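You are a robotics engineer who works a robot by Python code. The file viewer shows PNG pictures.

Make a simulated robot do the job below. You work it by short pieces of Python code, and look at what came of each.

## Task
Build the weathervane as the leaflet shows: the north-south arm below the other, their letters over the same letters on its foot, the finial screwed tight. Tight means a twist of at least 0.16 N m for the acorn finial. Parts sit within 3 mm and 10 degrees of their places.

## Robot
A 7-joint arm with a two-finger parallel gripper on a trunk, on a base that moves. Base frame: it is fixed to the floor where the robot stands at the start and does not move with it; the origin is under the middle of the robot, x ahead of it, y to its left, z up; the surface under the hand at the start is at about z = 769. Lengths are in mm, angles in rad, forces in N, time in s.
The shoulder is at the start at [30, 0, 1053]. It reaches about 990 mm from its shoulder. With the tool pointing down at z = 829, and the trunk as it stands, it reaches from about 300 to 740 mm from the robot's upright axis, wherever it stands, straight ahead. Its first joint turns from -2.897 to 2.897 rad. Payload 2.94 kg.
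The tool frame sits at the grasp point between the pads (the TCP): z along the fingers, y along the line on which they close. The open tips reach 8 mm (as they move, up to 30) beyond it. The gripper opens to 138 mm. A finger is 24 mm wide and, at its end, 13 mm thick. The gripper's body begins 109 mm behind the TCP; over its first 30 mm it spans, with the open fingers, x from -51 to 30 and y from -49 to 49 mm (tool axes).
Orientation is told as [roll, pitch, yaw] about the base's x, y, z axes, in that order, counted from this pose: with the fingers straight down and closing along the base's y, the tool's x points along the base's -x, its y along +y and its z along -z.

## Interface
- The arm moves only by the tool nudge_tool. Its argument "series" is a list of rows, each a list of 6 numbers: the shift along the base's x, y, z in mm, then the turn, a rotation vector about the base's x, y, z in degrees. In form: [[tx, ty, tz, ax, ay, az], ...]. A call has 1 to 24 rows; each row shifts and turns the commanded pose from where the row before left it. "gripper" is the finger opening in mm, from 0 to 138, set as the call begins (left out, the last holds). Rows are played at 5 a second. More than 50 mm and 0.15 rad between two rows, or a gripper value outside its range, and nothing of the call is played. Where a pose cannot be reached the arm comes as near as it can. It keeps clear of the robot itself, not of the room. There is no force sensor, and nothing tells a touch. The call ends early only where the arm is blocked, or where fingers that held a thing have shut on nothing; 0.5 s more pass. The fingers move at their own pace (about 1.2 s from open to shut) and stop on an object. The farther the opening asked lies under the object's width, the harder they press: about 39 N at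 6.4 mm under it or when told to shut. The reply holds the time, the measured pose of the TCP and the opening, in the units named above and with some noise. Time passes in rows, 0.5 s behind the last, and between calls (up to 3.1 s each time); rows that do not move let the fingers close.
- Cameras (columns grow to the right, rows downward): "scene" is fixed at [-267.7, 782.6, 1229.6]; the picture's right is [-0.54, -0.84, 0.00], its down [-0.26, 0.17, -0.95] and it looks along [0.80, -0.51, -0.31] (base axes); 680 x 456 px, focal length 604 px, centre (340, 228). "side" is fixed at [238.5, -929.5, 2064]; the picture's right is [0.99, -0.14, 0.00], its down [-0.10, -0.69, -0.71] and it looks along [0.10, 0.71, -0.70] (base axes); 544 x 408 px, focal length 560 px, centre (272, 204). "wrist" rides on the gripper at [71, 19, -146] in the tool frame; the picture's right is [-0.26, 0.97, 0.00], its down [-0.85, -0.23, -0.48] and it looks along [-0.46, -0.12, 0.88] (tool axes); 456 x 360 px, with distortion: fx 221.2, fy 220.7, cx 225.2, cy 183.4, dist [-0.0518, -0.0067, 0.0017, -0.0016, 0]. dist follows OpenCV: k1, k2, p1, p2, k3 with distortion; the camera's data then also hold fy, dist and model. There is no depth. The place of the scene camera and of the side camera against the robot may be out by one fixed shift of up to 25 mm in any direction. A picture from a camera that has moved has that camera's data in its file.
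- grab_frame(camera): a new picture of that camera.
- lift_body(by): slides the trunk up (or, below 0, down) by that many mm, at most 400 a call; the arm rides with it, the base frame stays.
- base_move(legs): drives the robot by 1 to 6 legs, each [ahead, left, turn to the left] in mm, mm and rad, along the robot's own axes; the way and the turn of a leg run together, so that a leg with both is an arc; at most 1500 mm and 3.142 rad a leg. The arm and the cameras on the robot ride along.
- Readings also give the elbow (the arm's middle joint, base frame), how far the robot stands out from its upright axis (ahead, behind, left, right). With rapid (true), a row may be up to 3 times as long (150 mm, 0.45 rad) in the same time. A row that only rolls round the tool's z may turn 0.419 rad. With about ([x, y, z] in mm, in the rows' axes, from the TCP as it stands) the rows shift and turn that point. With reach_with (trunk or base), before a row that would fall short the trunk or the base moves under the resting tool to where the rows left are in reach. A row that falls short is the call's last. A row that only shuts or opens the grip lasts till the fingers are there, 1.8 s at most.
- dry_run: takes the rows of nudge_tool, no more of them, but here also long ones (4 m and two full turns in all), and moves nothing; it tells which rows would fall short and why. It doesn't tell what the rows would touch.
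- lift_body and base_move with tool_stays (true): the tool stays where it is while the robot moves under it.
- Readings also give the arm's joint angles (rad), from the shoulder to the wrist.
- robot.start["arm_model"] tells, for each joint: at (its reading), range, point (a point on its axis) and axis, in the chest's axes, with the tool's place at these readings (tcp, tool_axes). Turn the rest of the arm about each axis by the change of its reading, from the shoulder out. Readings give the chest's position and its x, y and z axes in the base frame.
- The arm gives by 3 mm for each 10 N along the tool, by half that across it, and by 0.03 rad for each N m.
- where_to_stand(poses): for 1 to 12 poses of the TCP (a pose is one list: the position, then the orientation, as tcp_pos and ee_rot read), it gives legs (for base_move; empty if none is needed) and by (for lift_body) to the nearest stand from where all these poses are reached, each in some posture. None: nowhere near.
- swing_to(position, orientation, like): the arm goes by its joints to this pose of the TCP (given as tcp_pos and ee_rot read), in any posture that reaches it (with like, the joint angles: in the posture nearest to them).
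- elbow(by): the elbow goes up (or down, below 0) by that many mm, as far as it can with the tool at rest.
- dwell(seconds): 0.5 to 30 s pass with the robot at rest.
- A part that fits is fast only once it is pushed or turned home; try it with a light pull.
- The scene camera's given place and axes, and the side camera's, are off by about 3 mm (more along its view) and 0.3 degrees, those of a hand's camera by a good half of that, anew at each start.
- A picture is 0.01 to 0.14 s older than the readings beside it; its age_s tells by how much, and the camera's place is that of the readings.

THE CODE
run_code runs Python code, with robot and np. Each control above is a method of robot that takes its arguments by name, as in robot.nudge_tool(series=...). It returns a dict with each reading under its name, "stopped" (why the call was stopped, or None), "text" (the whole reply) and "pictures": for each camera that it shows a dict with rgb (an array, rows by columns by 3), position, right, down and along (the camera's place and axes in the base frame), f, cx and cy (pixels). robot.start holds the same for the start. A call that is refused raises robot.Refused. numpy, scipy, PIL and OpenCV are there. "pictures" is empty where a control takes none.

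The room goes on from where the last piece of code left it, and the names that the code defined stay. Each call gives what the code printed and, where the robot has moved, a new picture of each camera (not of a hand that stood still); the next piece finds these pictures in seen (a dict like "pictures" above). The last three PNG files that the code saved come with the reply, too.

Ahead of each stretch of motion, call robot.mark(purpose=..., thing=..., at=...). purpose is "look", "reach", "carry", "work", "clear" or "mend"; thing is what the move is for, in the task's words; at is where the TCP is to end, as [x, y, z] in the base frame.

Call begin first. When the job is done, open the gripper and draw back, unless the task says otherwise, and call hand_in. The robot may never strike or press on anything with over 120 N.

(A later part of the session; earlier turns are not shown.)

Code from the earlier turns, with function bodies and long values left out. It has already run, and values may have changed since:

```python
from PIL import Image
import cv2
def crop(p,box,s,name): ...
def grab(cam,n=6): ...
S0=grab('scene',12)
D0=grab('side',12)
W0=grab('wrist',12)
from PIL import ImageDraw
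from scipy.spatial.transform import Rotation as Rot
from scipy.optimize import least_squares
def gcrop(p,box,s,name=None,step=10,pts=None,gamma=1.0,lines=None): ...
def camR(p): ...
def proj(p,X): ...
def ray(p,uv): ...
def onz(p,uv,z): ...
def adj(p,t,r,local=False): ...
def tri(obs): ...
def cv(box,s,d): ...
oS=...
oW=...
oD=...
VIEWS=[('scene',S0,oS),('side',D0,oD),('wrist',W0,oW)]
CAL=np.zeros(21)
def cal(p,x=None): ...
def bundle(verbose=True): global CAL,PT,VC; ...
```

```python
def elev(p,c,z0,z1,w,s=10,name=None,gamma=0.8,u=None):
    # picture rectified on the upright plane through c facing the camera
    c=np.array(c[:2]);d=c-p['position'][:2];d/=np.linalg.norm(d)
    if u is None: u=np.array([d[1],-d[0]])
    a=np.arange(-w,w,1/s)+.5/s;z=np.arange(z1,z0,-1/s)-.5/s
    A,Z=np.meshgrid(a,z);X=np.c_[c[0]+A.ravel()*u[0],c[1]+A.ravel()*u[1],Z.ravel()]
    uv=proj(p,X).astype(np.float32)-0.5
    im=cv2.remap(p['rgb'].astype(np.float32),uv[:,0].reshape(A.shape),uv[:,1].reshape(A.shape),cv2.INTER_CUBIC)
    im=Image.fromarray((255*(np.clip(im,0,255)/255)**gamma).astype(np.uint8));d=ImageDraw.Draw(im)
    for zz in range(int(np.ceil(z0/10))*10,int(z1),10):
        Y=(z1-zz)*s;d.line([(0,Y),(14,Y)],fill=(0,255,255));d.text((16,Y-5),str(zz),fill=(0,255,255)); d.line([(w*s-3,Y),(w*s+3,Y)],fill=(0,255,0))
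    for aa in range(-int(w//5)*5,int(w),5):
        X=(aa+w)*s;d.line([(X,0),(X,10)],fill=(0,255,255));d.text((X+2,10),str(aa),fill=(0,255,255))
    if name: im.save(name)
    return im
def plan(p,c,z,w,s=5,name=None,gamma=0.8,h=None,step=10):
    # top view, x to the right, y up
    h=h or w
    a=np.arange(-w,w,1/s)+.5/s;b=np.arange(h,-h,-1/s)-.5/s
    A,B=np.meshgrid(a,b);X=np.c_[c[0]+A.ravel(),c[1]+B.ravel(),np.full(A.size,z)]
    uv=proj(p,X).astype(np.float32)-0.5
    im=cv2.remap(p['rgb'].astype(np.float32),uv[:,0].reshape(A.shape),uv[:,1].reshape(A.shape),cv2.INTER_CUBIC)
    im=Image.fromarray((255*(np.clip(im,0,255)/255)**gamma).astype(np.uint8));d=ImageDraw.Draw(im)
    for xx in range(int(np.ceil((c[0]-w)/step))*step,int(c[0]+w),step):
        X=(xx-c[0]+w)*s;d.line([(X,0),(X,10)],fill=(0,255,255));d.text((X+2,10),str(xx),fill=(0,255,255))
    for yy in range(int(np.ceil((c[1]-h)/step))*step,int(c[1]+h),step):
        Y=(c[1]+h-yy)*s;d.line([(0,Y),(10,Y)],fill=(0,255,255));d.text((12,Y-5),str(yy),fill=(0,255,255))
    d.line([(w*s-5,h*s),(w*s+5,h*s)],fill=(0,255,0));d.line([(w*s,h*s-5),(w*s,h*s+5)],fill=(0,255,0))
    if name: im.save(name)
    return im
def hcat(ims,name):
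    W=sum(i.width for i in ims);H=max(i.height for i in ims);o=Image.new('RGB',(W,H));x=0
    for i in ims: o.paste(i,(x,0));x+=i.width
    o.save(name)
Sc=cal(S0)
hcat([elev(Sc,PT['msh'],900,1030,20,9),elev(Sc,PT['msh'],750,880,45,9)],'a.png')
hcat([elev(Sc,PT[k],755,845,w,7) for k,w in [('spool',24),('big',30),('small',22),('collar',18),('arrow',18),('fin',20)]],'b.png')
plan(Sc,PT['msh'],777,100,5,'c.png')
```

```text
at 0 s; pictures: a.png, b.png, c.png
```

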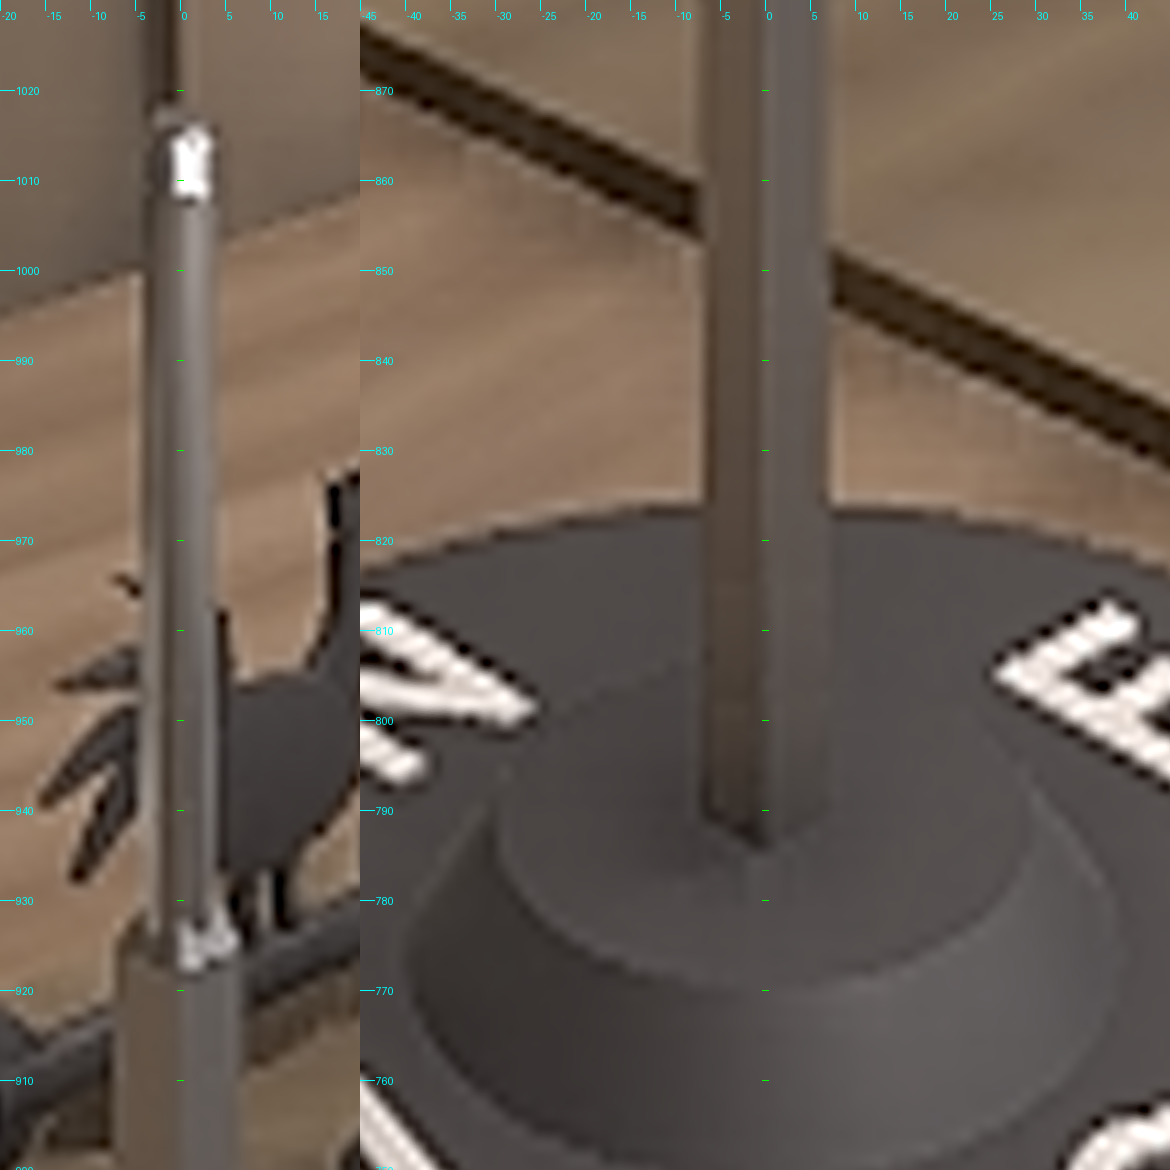

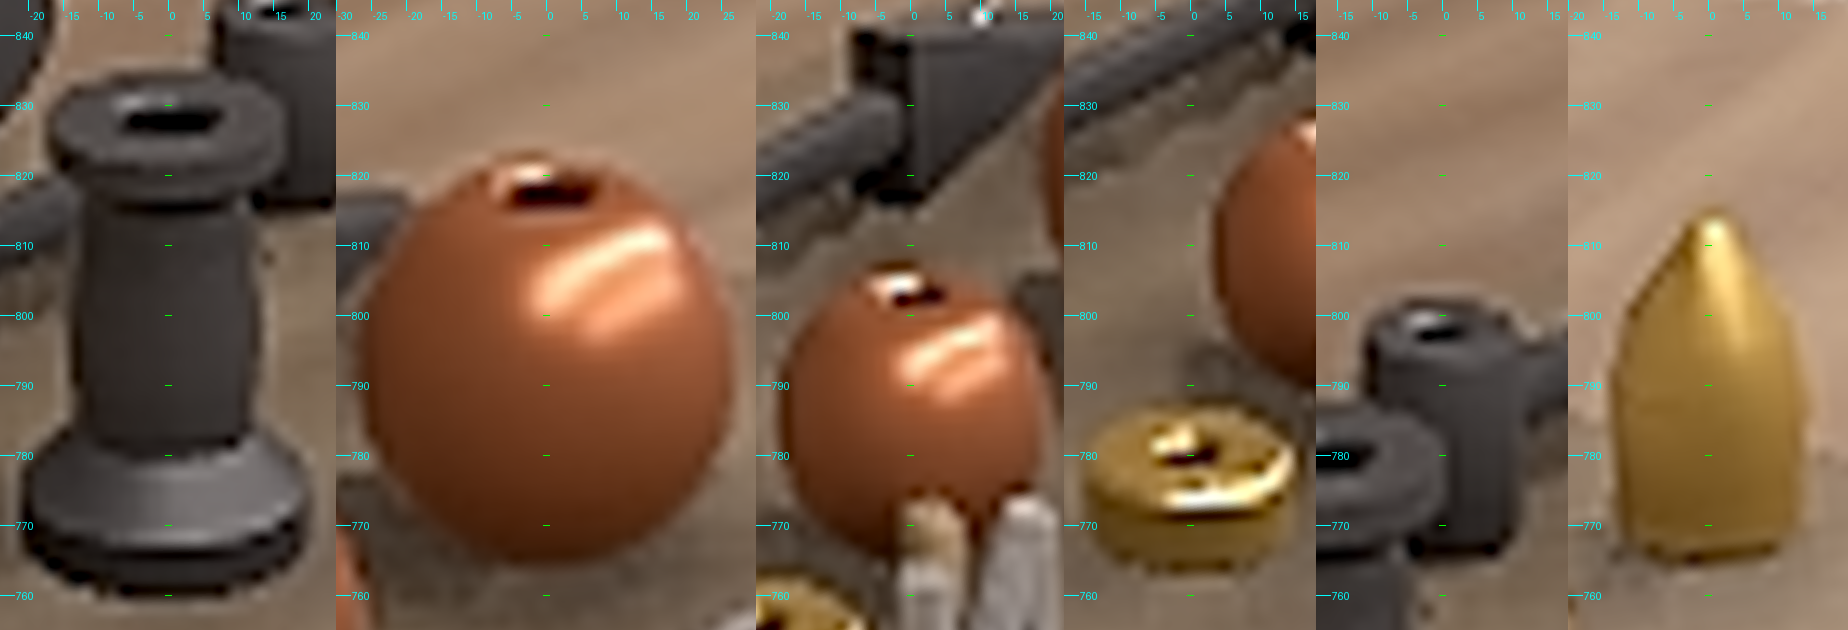

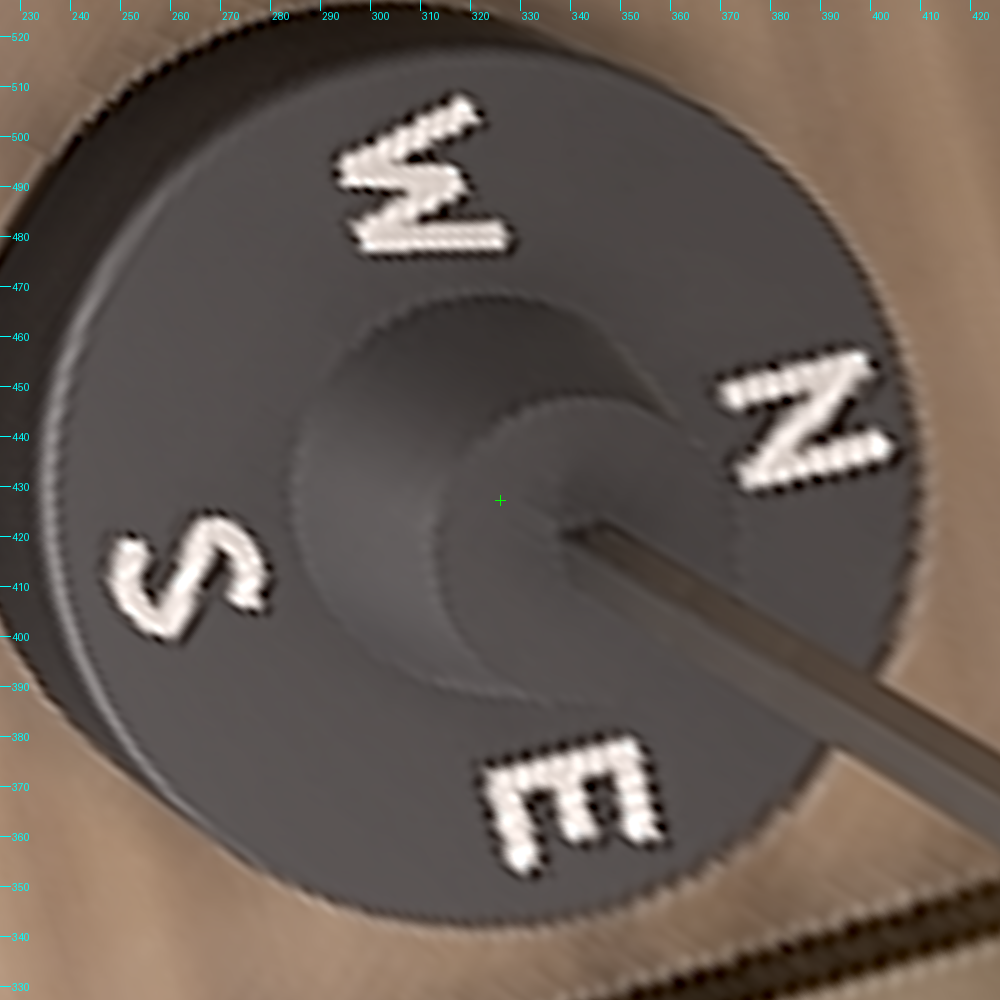

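```python
Dc=cal(D0);Wc=cal(W0)
hcat([elev(Sc,[431.3-12,3.5],1000,1220,110,4,u=np.array([0,-1.])),elev(Dc,[431.3,3.5],950,1250,110,3,u=np.array([1.,0]))],'a.png')
ub=np.array([np.cos(np.radians(-73.3)),np.sin(np.radians(-73.3))])
ims=[elev(Sc,PT['arrow'],760,880,180,4,u=ub),elev(Sc,PT['ns'],760,840,180,4,u=ub),elev(Sc,PT['ew'],760,840,180,4,u=ub)]
def vcat(ims,name):
    W=max(i.width for i in ims);H=sum(i.height for i in ims);o=Image.new('RGB',(W,H));y=0
    for i in ims: o.paste(i,(0,y));y+=i.height
    o.save(name)
vcat(ims,'b.png')
plan(Wc,[520,120],778,200,2.5,'c.png',h=230,step=20)
```

```text
at 0 s; pictures: a.png, b.png, c.png
```

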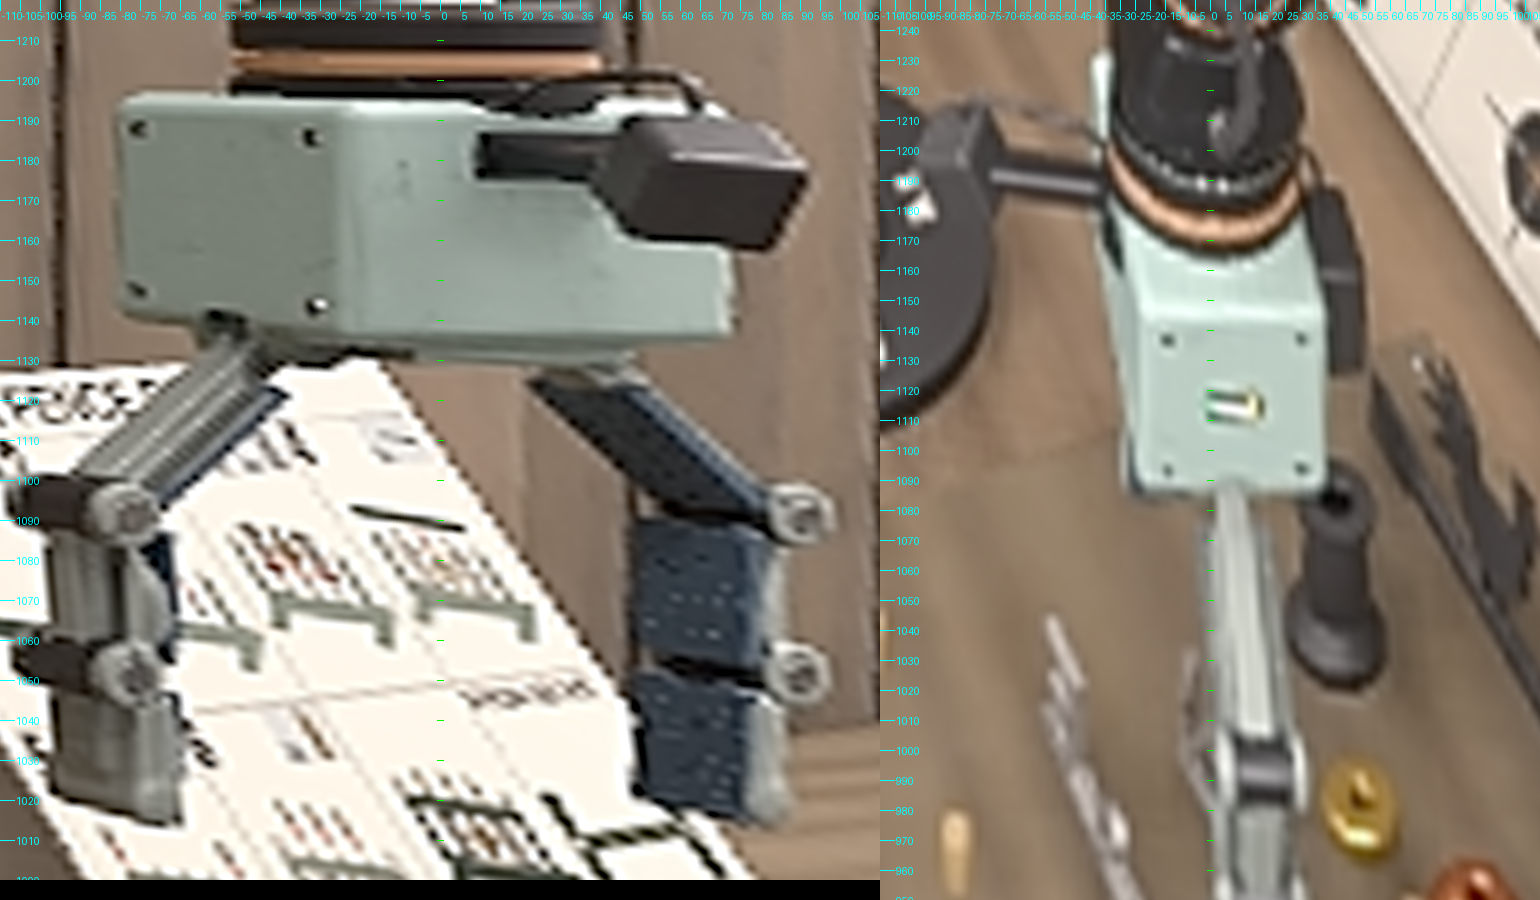

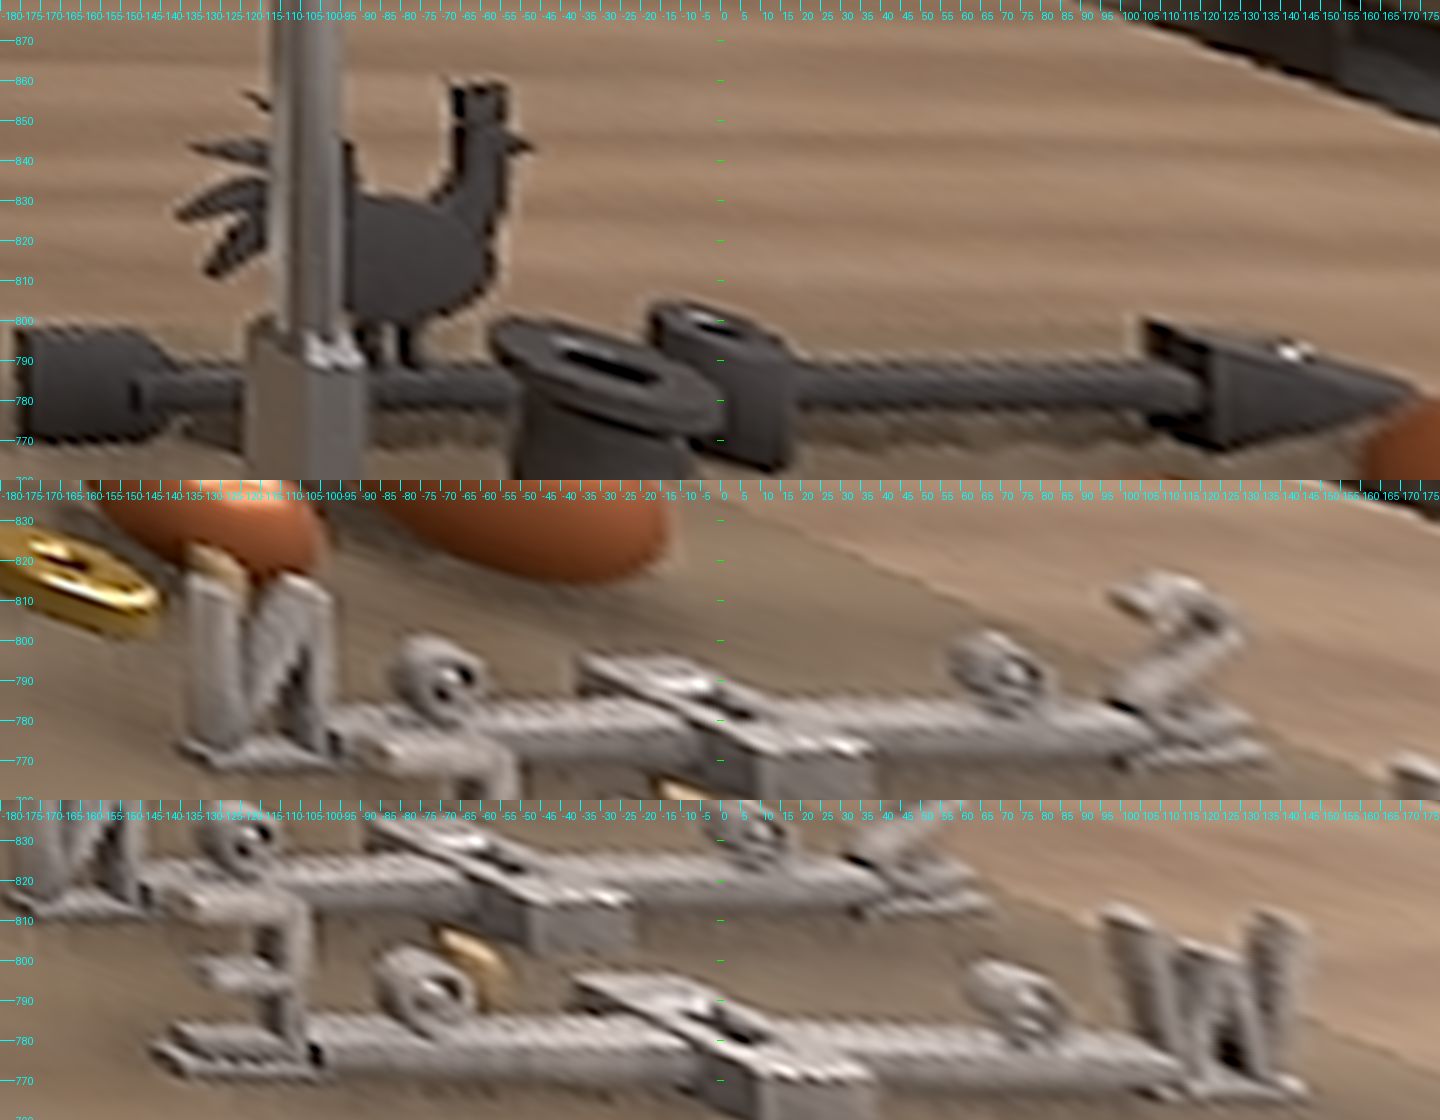

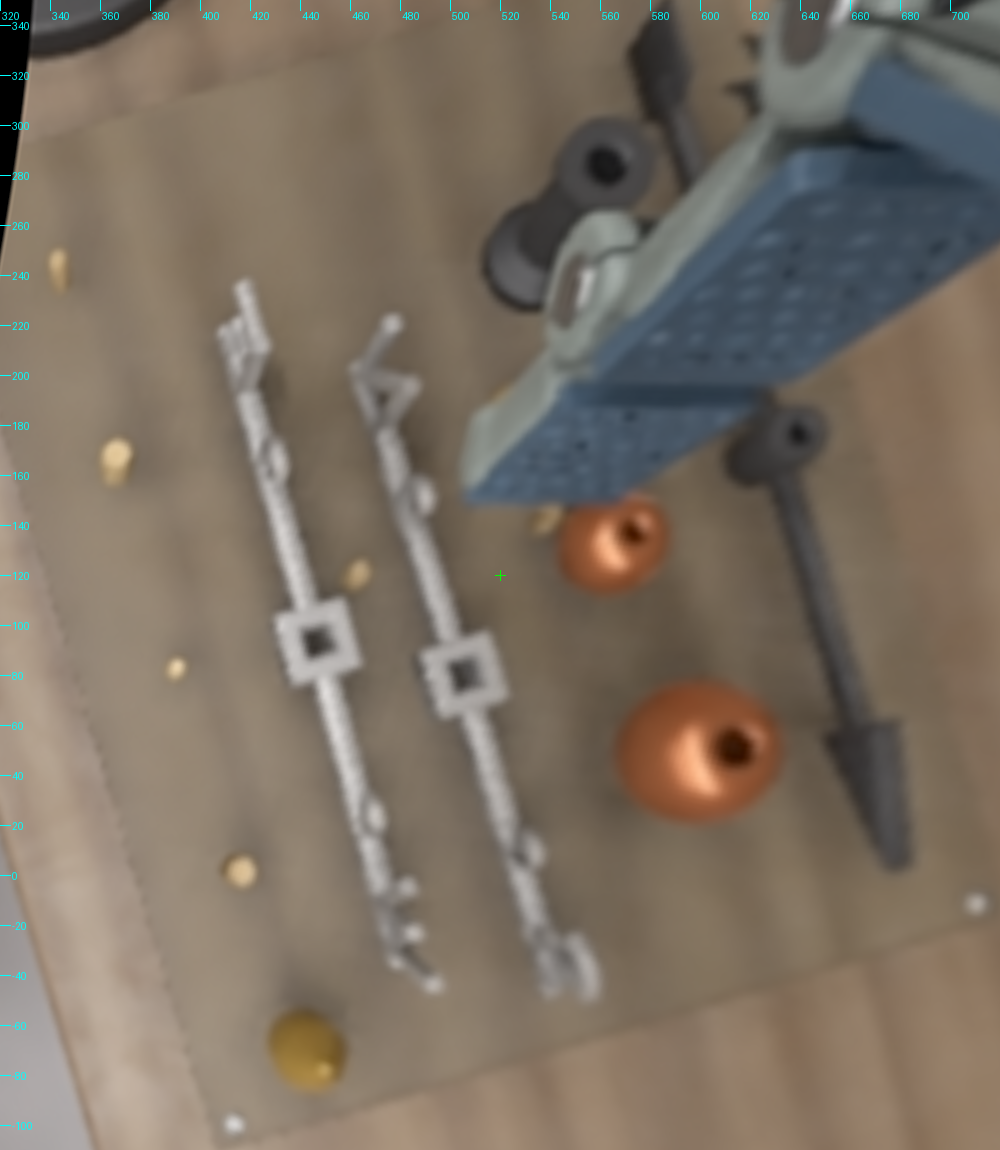

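```python
R0=np.diag([-1.,1,-1])
def RT(yaw,tilt=0,roll=0): return Rot.from_euler('xyz',[roll,-tilt,yaw],degrees=True).as_matrix()@R0
def Rread(r): return Rot.from_euler('xyz',r['ee_rot']).as_matrix()@R0
# a pose is [x,y,z,yaw,tilt] of the TCP
CMD=np.array([431.3,3.5,1023.8,0,0.])
def tcp_for(g,yaw,tilt,depth): return np.r_[np.array(g,float)-RT(yaw,tilt)[:,2]*depth,yaw,tilt]
def path(wps,start=None,v=40,w=7.5,blend=40,acc=14,roll=20):
    pts=[np.array(CMD if start is None else start,float)]+[np.array(p,float) for p in wps]
    def L(a,b):
        d=b-a; return max(np.linalg.norm(d[:3]),np.hypot(d[3],d[4])*v/w)
    dense=[pts[0]]
    for i in range(1,len(pts)):
        if i<len(pts)-1:
            a,b,c=pts[i-1:i+2];bl=blend[i-1] if hasattr(blend,'__len__') else blend
            la=np.linalg.norm((b-a)[:3]);lc=np.linalg.norm((c-b)[:3])
            p0=b+(a-b)*min(bl/max(la,1e-6),.5 if i>1 else .95);p2=b+(c-b)*min(bl/max(lc,1e-6),.5 if i<len(pts)-2 else .95)
            for t in np.linspace(0,1,21): dense.append((1-t)**2*p0+2*t*(1-t)*b+t*t*p2)
        else: dense.append(pts[i])
    dense=np.array(dense);s=np.r_[0,np.cumsum([L(a,b) for a,b in zip(dense[:-1],dense[1:])])]
    n=1
    while True:
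        k=np.arange(n);st=np.minimum(v,acc*np.minimum(k+.7,n-k-.3))
        if st.sum()>=s[-1]: break
        n+=1
    ss=np.cumsum(st)/st.sum()*s[-1]
    return np.vstack([pts[0],np.array([np.interp(ss,s,dense[:,j]) for j in range(5)]).T])
def rows_of(Q):
    return [np.r_[(b-a)[:3],np.degrees(Rot.from_matrix(RT(*b[3:])@RT(*a[3:]).T).as_rotvec())].round(4).tolist() for a,b in zip(Q[:-1],Q[1:])]
LOG=[]
def report(r):
    e=np.degrees(Rot.from_matrix(Rread(r)@RT(*CMD[3:]).T).as_rotvec())
    print('t',r['time'],'cmd',CMD.round(1),'tcp',r['tcp_pos'],'dpos',(np.array(r['tcp_pos'])-CMD[:3]).round(1),'drot',e.round(2),'w',r['width'],'stop',r['stopped'],'\n   q',r['joint angles'],'chest',r['chest position'])
def play(Q,gripper=None):
    global CMD,LAST
    rows=rows_of(Q)
    for i in range(0,len(rows),24):
        kw={} if gripper is None or i else dict(gripper=gripper)
        r=robot.nudge_tool(series=rows[i:i+24],**kw);LAST=r;CMD=Q[min(i+24,len(rows))].copy();LOG.append((CMD.copy(),r))
        report(r)
        if r['stopped']: print(r['text']); raise RuntimeError('stopped')
    return r
def go(wps,gripper=None,**kw): return play(path(wps,**kw),gripper)
def grip(w): return play(np.array([CMD,CMD]),w)
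def dry(wps):
    print(robot.dry_run(series=rows_of(np.array([CMD]+list(wps))))['text'])
M=np.array([325,427.8])
g=np.r_[PT['spool'][:2],824.5]
dry([tcp_for(g,26,32,90),tcp_for(g,26,32,17),tcp_for(g+[0,0,100],26,32,17),tcp_for([*M,1100],56,32,17),tcp_for([*M,950],56,32,17),tcp_for([*M,845],56,32,17),tcp_for([*M,845],56,32,90)])
```

```text
every row is in reach
at 0 s; pictures: scene, wrist, side
```

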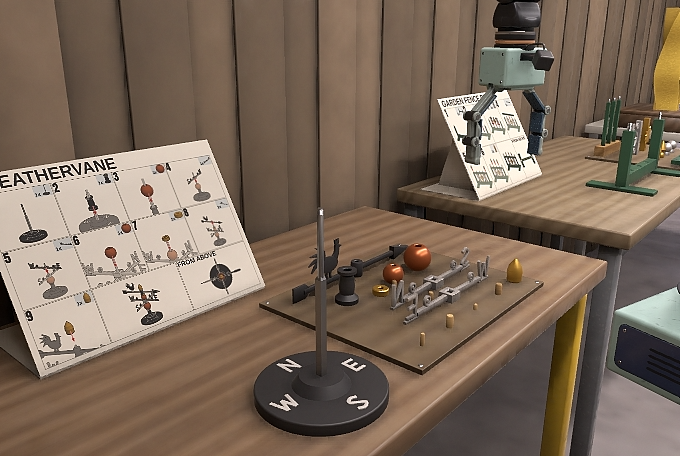

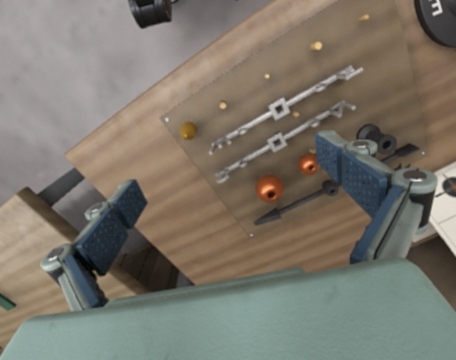

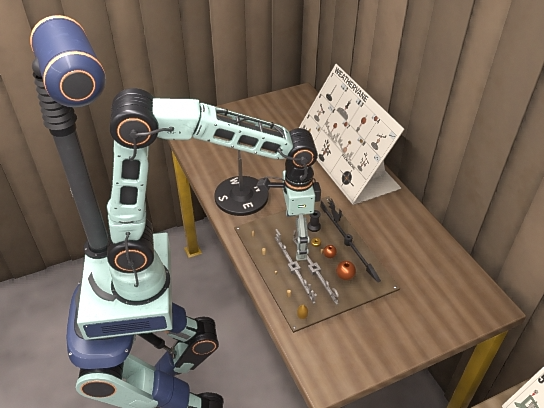

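```python
pre=tcp_for(g,26,32,85)
robot.mark(purpose='reach',thing='black spool spacer',at=tcp_for(g,26,32,17)[:3].tolist())
mid=CMD+(pre-CMD)*0.55
r=go([mid],gripper=58)
print(r['text'])
W1=grab('wrist');S1=grab('scene');D1=grab('side')
gcrop(W1,(0,0,456,360),4,'a.png',pts=proj(cal(W1),list(PT.values())),step=20)
```

```text
t 1.9 cmd [466.  127.7 953.8  14.3  17.6] tcp [464.6, 128.2, 953.8] dpos [-1.4  0.5 -0. ] drot [-0.24 -0.17  0.11] w 58.1 stop None 
   q [-0.201, 0.126, 0.103, 2.131, -0.054, 0.578, 0.089] chest [0.2, -0.2, 1054.4]
time: 1.9
tcp_pos: [464.6, 128.2, 953.8]
ee_rot: [-0.005, -0.309, 0.253]
width: 58.1
joint angles: [-0.201, 0.126, 0.103, 2.131, -0.054, 0.578, 0.089]
elbow: [105.9, 19.0, 1405.6]
joints allow a turn about the tool's z of: [2.967, -3.142]
trunk travel left (down, up): [-274.0, 180.0]
robot x, y, heading: [-2.1, -1.4, -0.003]
stands out: [496.0, 283.0, 283.0, 283.0]
chest position: [0.2, -0.2, 1054.4]
chest axes: [[1.0, 0.0, 0.0], [0.0, 1.0, 0.0], [0.0, 0.0, 1.0]]
at 2 s; pictures: scene, wrist, side, a.png
```

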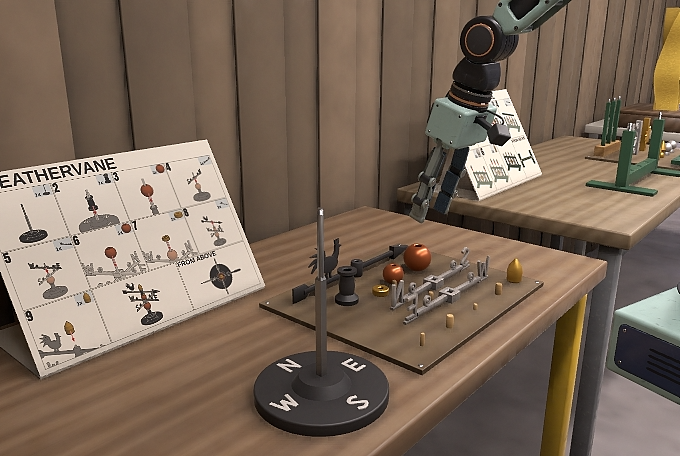

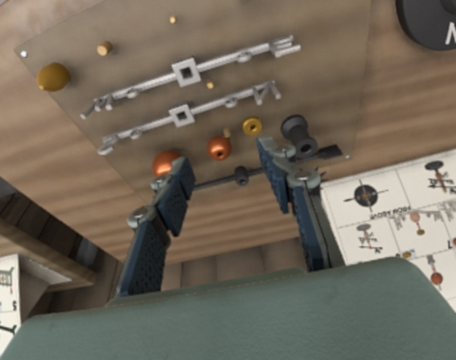

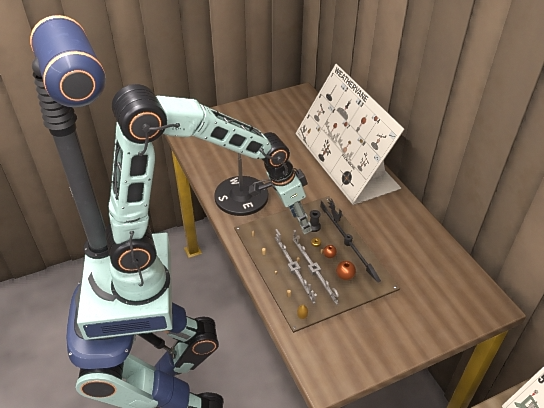

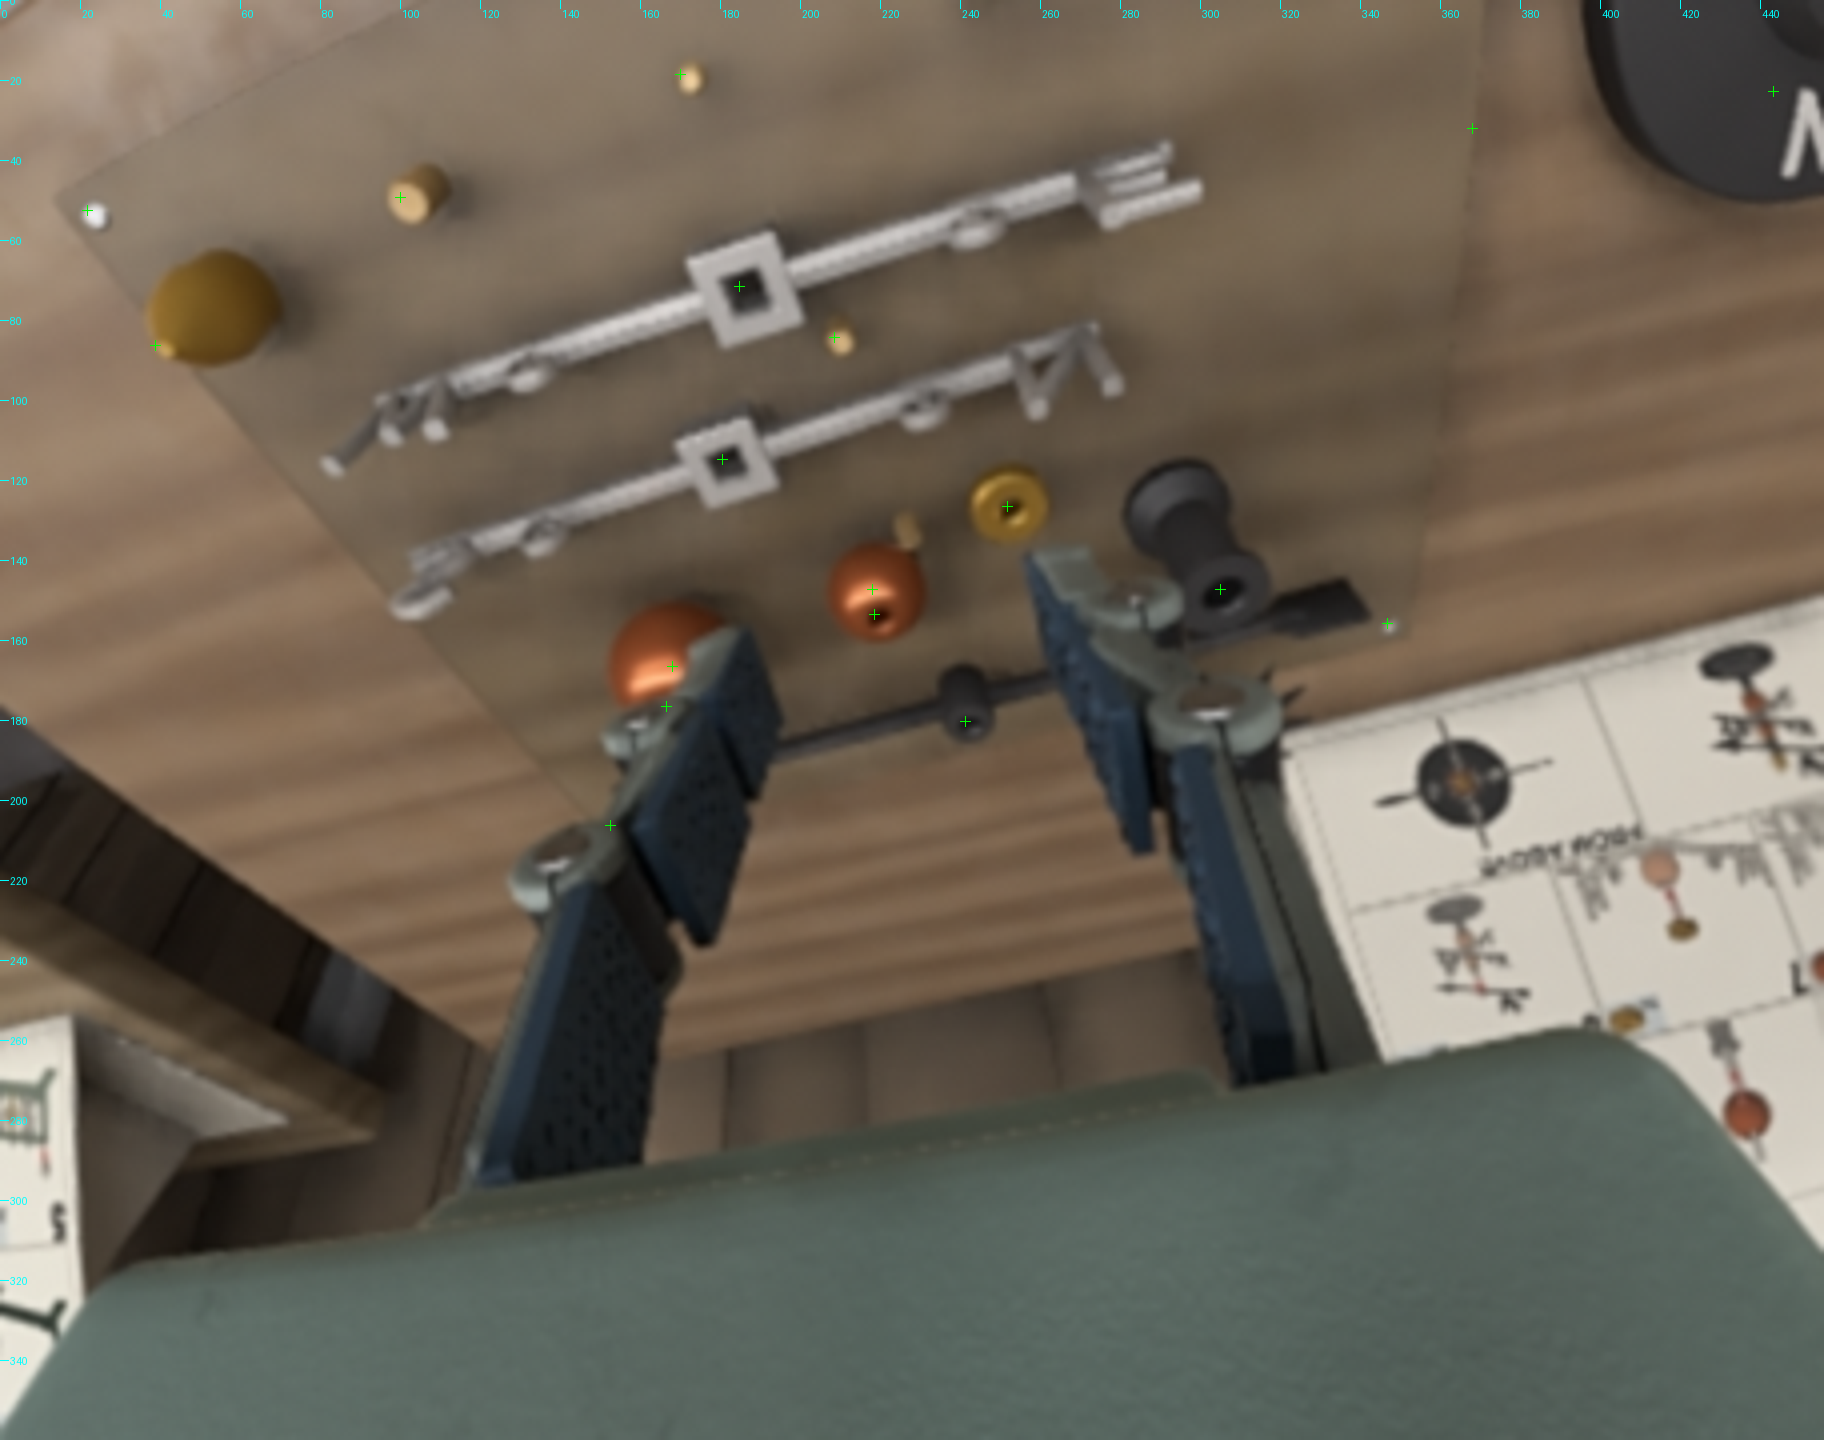

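```python
o1=cv((0,0),4,dict(s2=(95,216),s4=(1389,627),pD=(408,202),pC=(690,79),pE=(840,342),ew=(746,290),ns=(727,463),collar=(1011,510),small=(877,592),smallh=(879,617),spool=(1224,592),arrow=(969,724),fin=(164,349),pF=(909,537)))
oS['pF']=(270+747/6,195+517/6);oD['pF']=(225+777/8,180+558/8)
VIEWS.append(('wrist',W1,o1));bundle()
def fingers(r,w=None,tip=29.5,L=31):
    w=r['width'] if w is None else w;R=Rread(r);t=np.array(r['tcp_pos'])
    return [t+np.array([[12,s*w/2,tip-L],[12,s*w/2,tip],[-12,s*w/2,tip],[-12,s*w/2,tip-L],[12,s*w/2,tip-L]])@R.T for s in (1,-1)]
F=fingers(r)
hcat([gcrop(S1,(400,150,470,230),10,lines=[proj(cal(S1),f) for f in F],gamma=.7),gcrop(W1,(140,120,310,240),6,lines=[proj(cal(W1),f) for f in F],gamma=.6)],'a.png')
```

```text
cost 20.770648344607906 
 [[-6.03  4.06 -9.65]
 [-1.31  1.9  -0.14]
 [ 0.16  0.08 -0.15]
 [ 0.81 -1.55 -0.61]
 [ 0.02  0.04 -0.09]
 [ 1.08  0.36 -2.98]
 [ 0.08 -0.16 -0.03]] sd wrist [1.67 1.46 1.64 0.14 0.13 0.12]
E [339.4 369.3 777.4] [1.9 2.1 1.9] [0.1, 0.2]
S [262.3 414.7 777.8] [1.9 2.2 1.9] [0.0, 0.0]
W [308.1 493.8 778.5] [2.  2.2 2. ] [0.1, 0.2]
arrow [624.1 170.3 799.1] [2.  2.1 1.8] [0.2, 0.1, 0.2, 0.1]
big [587.3  49.5 794.9] [1.9 2.  1.8] [0.3, 0.1, 0.2]
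bigh [587.   49.5 819. ] [1.9 2.  1.8] [0.5, 0.1, 0.4]
collar [527.7 183.4 781.7] [1.8 2.  1.8] [0.0, 0.1, 0.1]
ew [444.2  94.3 785.5] [1.7 1.9 1.8] [0.1, 0.1, 0.2, 0.1]
fin [440.7 -67.7 814.7] [1.7 2.  1.8] [0.2, 0.3, 0.2, 0.1]
msh [325.1 430.2 926.2] [2.  2.2 1.7] [0.0, 0.0]
ns [501.8  81.  785.9] [1.8 1.9 1.8] [0.1, 0.1, 0.1, 0.1]
pA [342.1 242.8 789.2] [1.7 2.  1.7] [0.1, 0.2, 0.0]
pB [365.4 166.5 790. ] [1.7 1.9 1.8] [0.1, 0.0, 0.1]
pC [389.7  85.  779.1] [1.7 1.9 1.8] [0.2, 0.1, 0.4, 0.2]
pD [414.3   3.6 788.9] [1.7 1.9 1.8] [0.1, 0.3, 0.2, 0.1]
pE [462.1 122.2 782.9] [1.7 1.9 1.8] [0.0, 0.2, 0.1]
pF [537.8 144.9 782.2] [1.9 2.  1.8] [0.1, 0.4, 0.1]
s1 [298.5 280.9 768.4] [1.7 2.1 1.7] [0.1, 0.1]
s2 [ 414.  -101.9  768.3] [1.8 2.  1.7] [0.2, 0.7, 0.2, 0.2]
s3 [718.9 -10.4 768.4] [2.2 2.2 1.7] [0.1, 0.2, 0.2]
s4 [604.8 372.  768.4] [2.  2.3 1.7] [0.2, 0.2, 0.3, 0.2]
small [559.2 131.8 787.3] [1.9 2.  1.8] [0.5, 0.1, 0.4, 0.0]
smallh [558.6 131.6 804.3] [1.9 2.  1.8] [0.2, 0.2, 0.2, 0.1]
spool [534.4 251.8 829.5] [1.8 2.  1.7] [0.1, 0.3, 0.1, 0.1]
at 2 s; pictures: a.png
```

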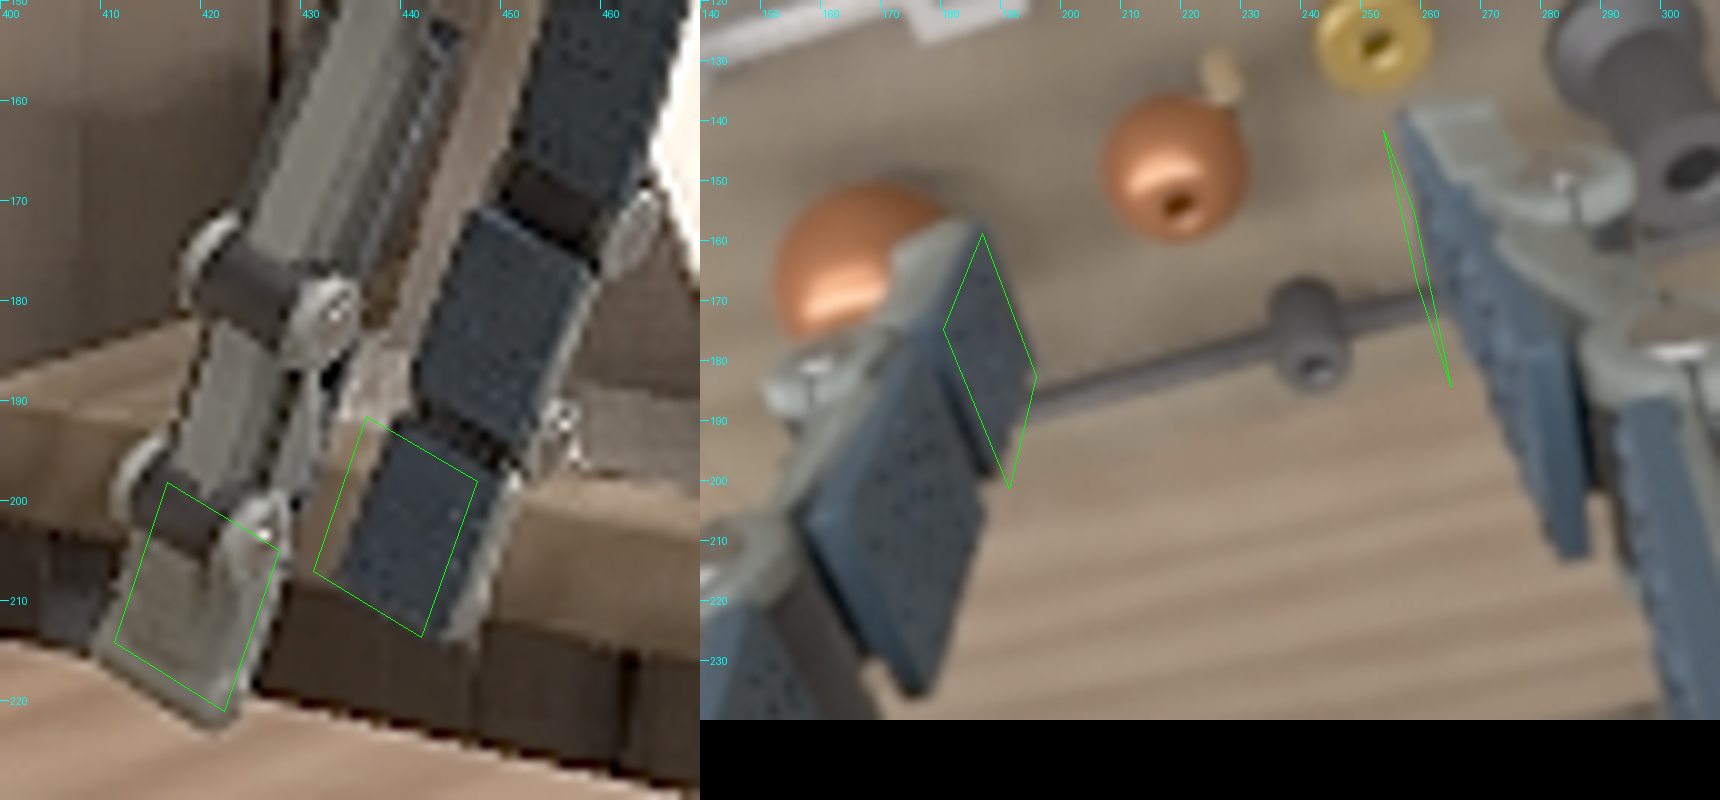

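```python
r1=r
hcat([gcrop(S1,(405,160,475,230),12,gamma=.9),gcrop(S0,(455,90,560,170),10,gamma=.9)],'a.png')
hcat([gcrop(W1,(120,150,205,240),10,gamma=.7),gcrop(W1,(245,125,330,215),10,gamma=.7)],'b.png')
hcat([gcrop(W0,(35,170,155,290),7,gamma=.7),gcrop(W0,(305,120,445,240),7,gamma=.7)],'c.png')
```

```text
at 2 s; pictures: a.png, b.png, c.png
```

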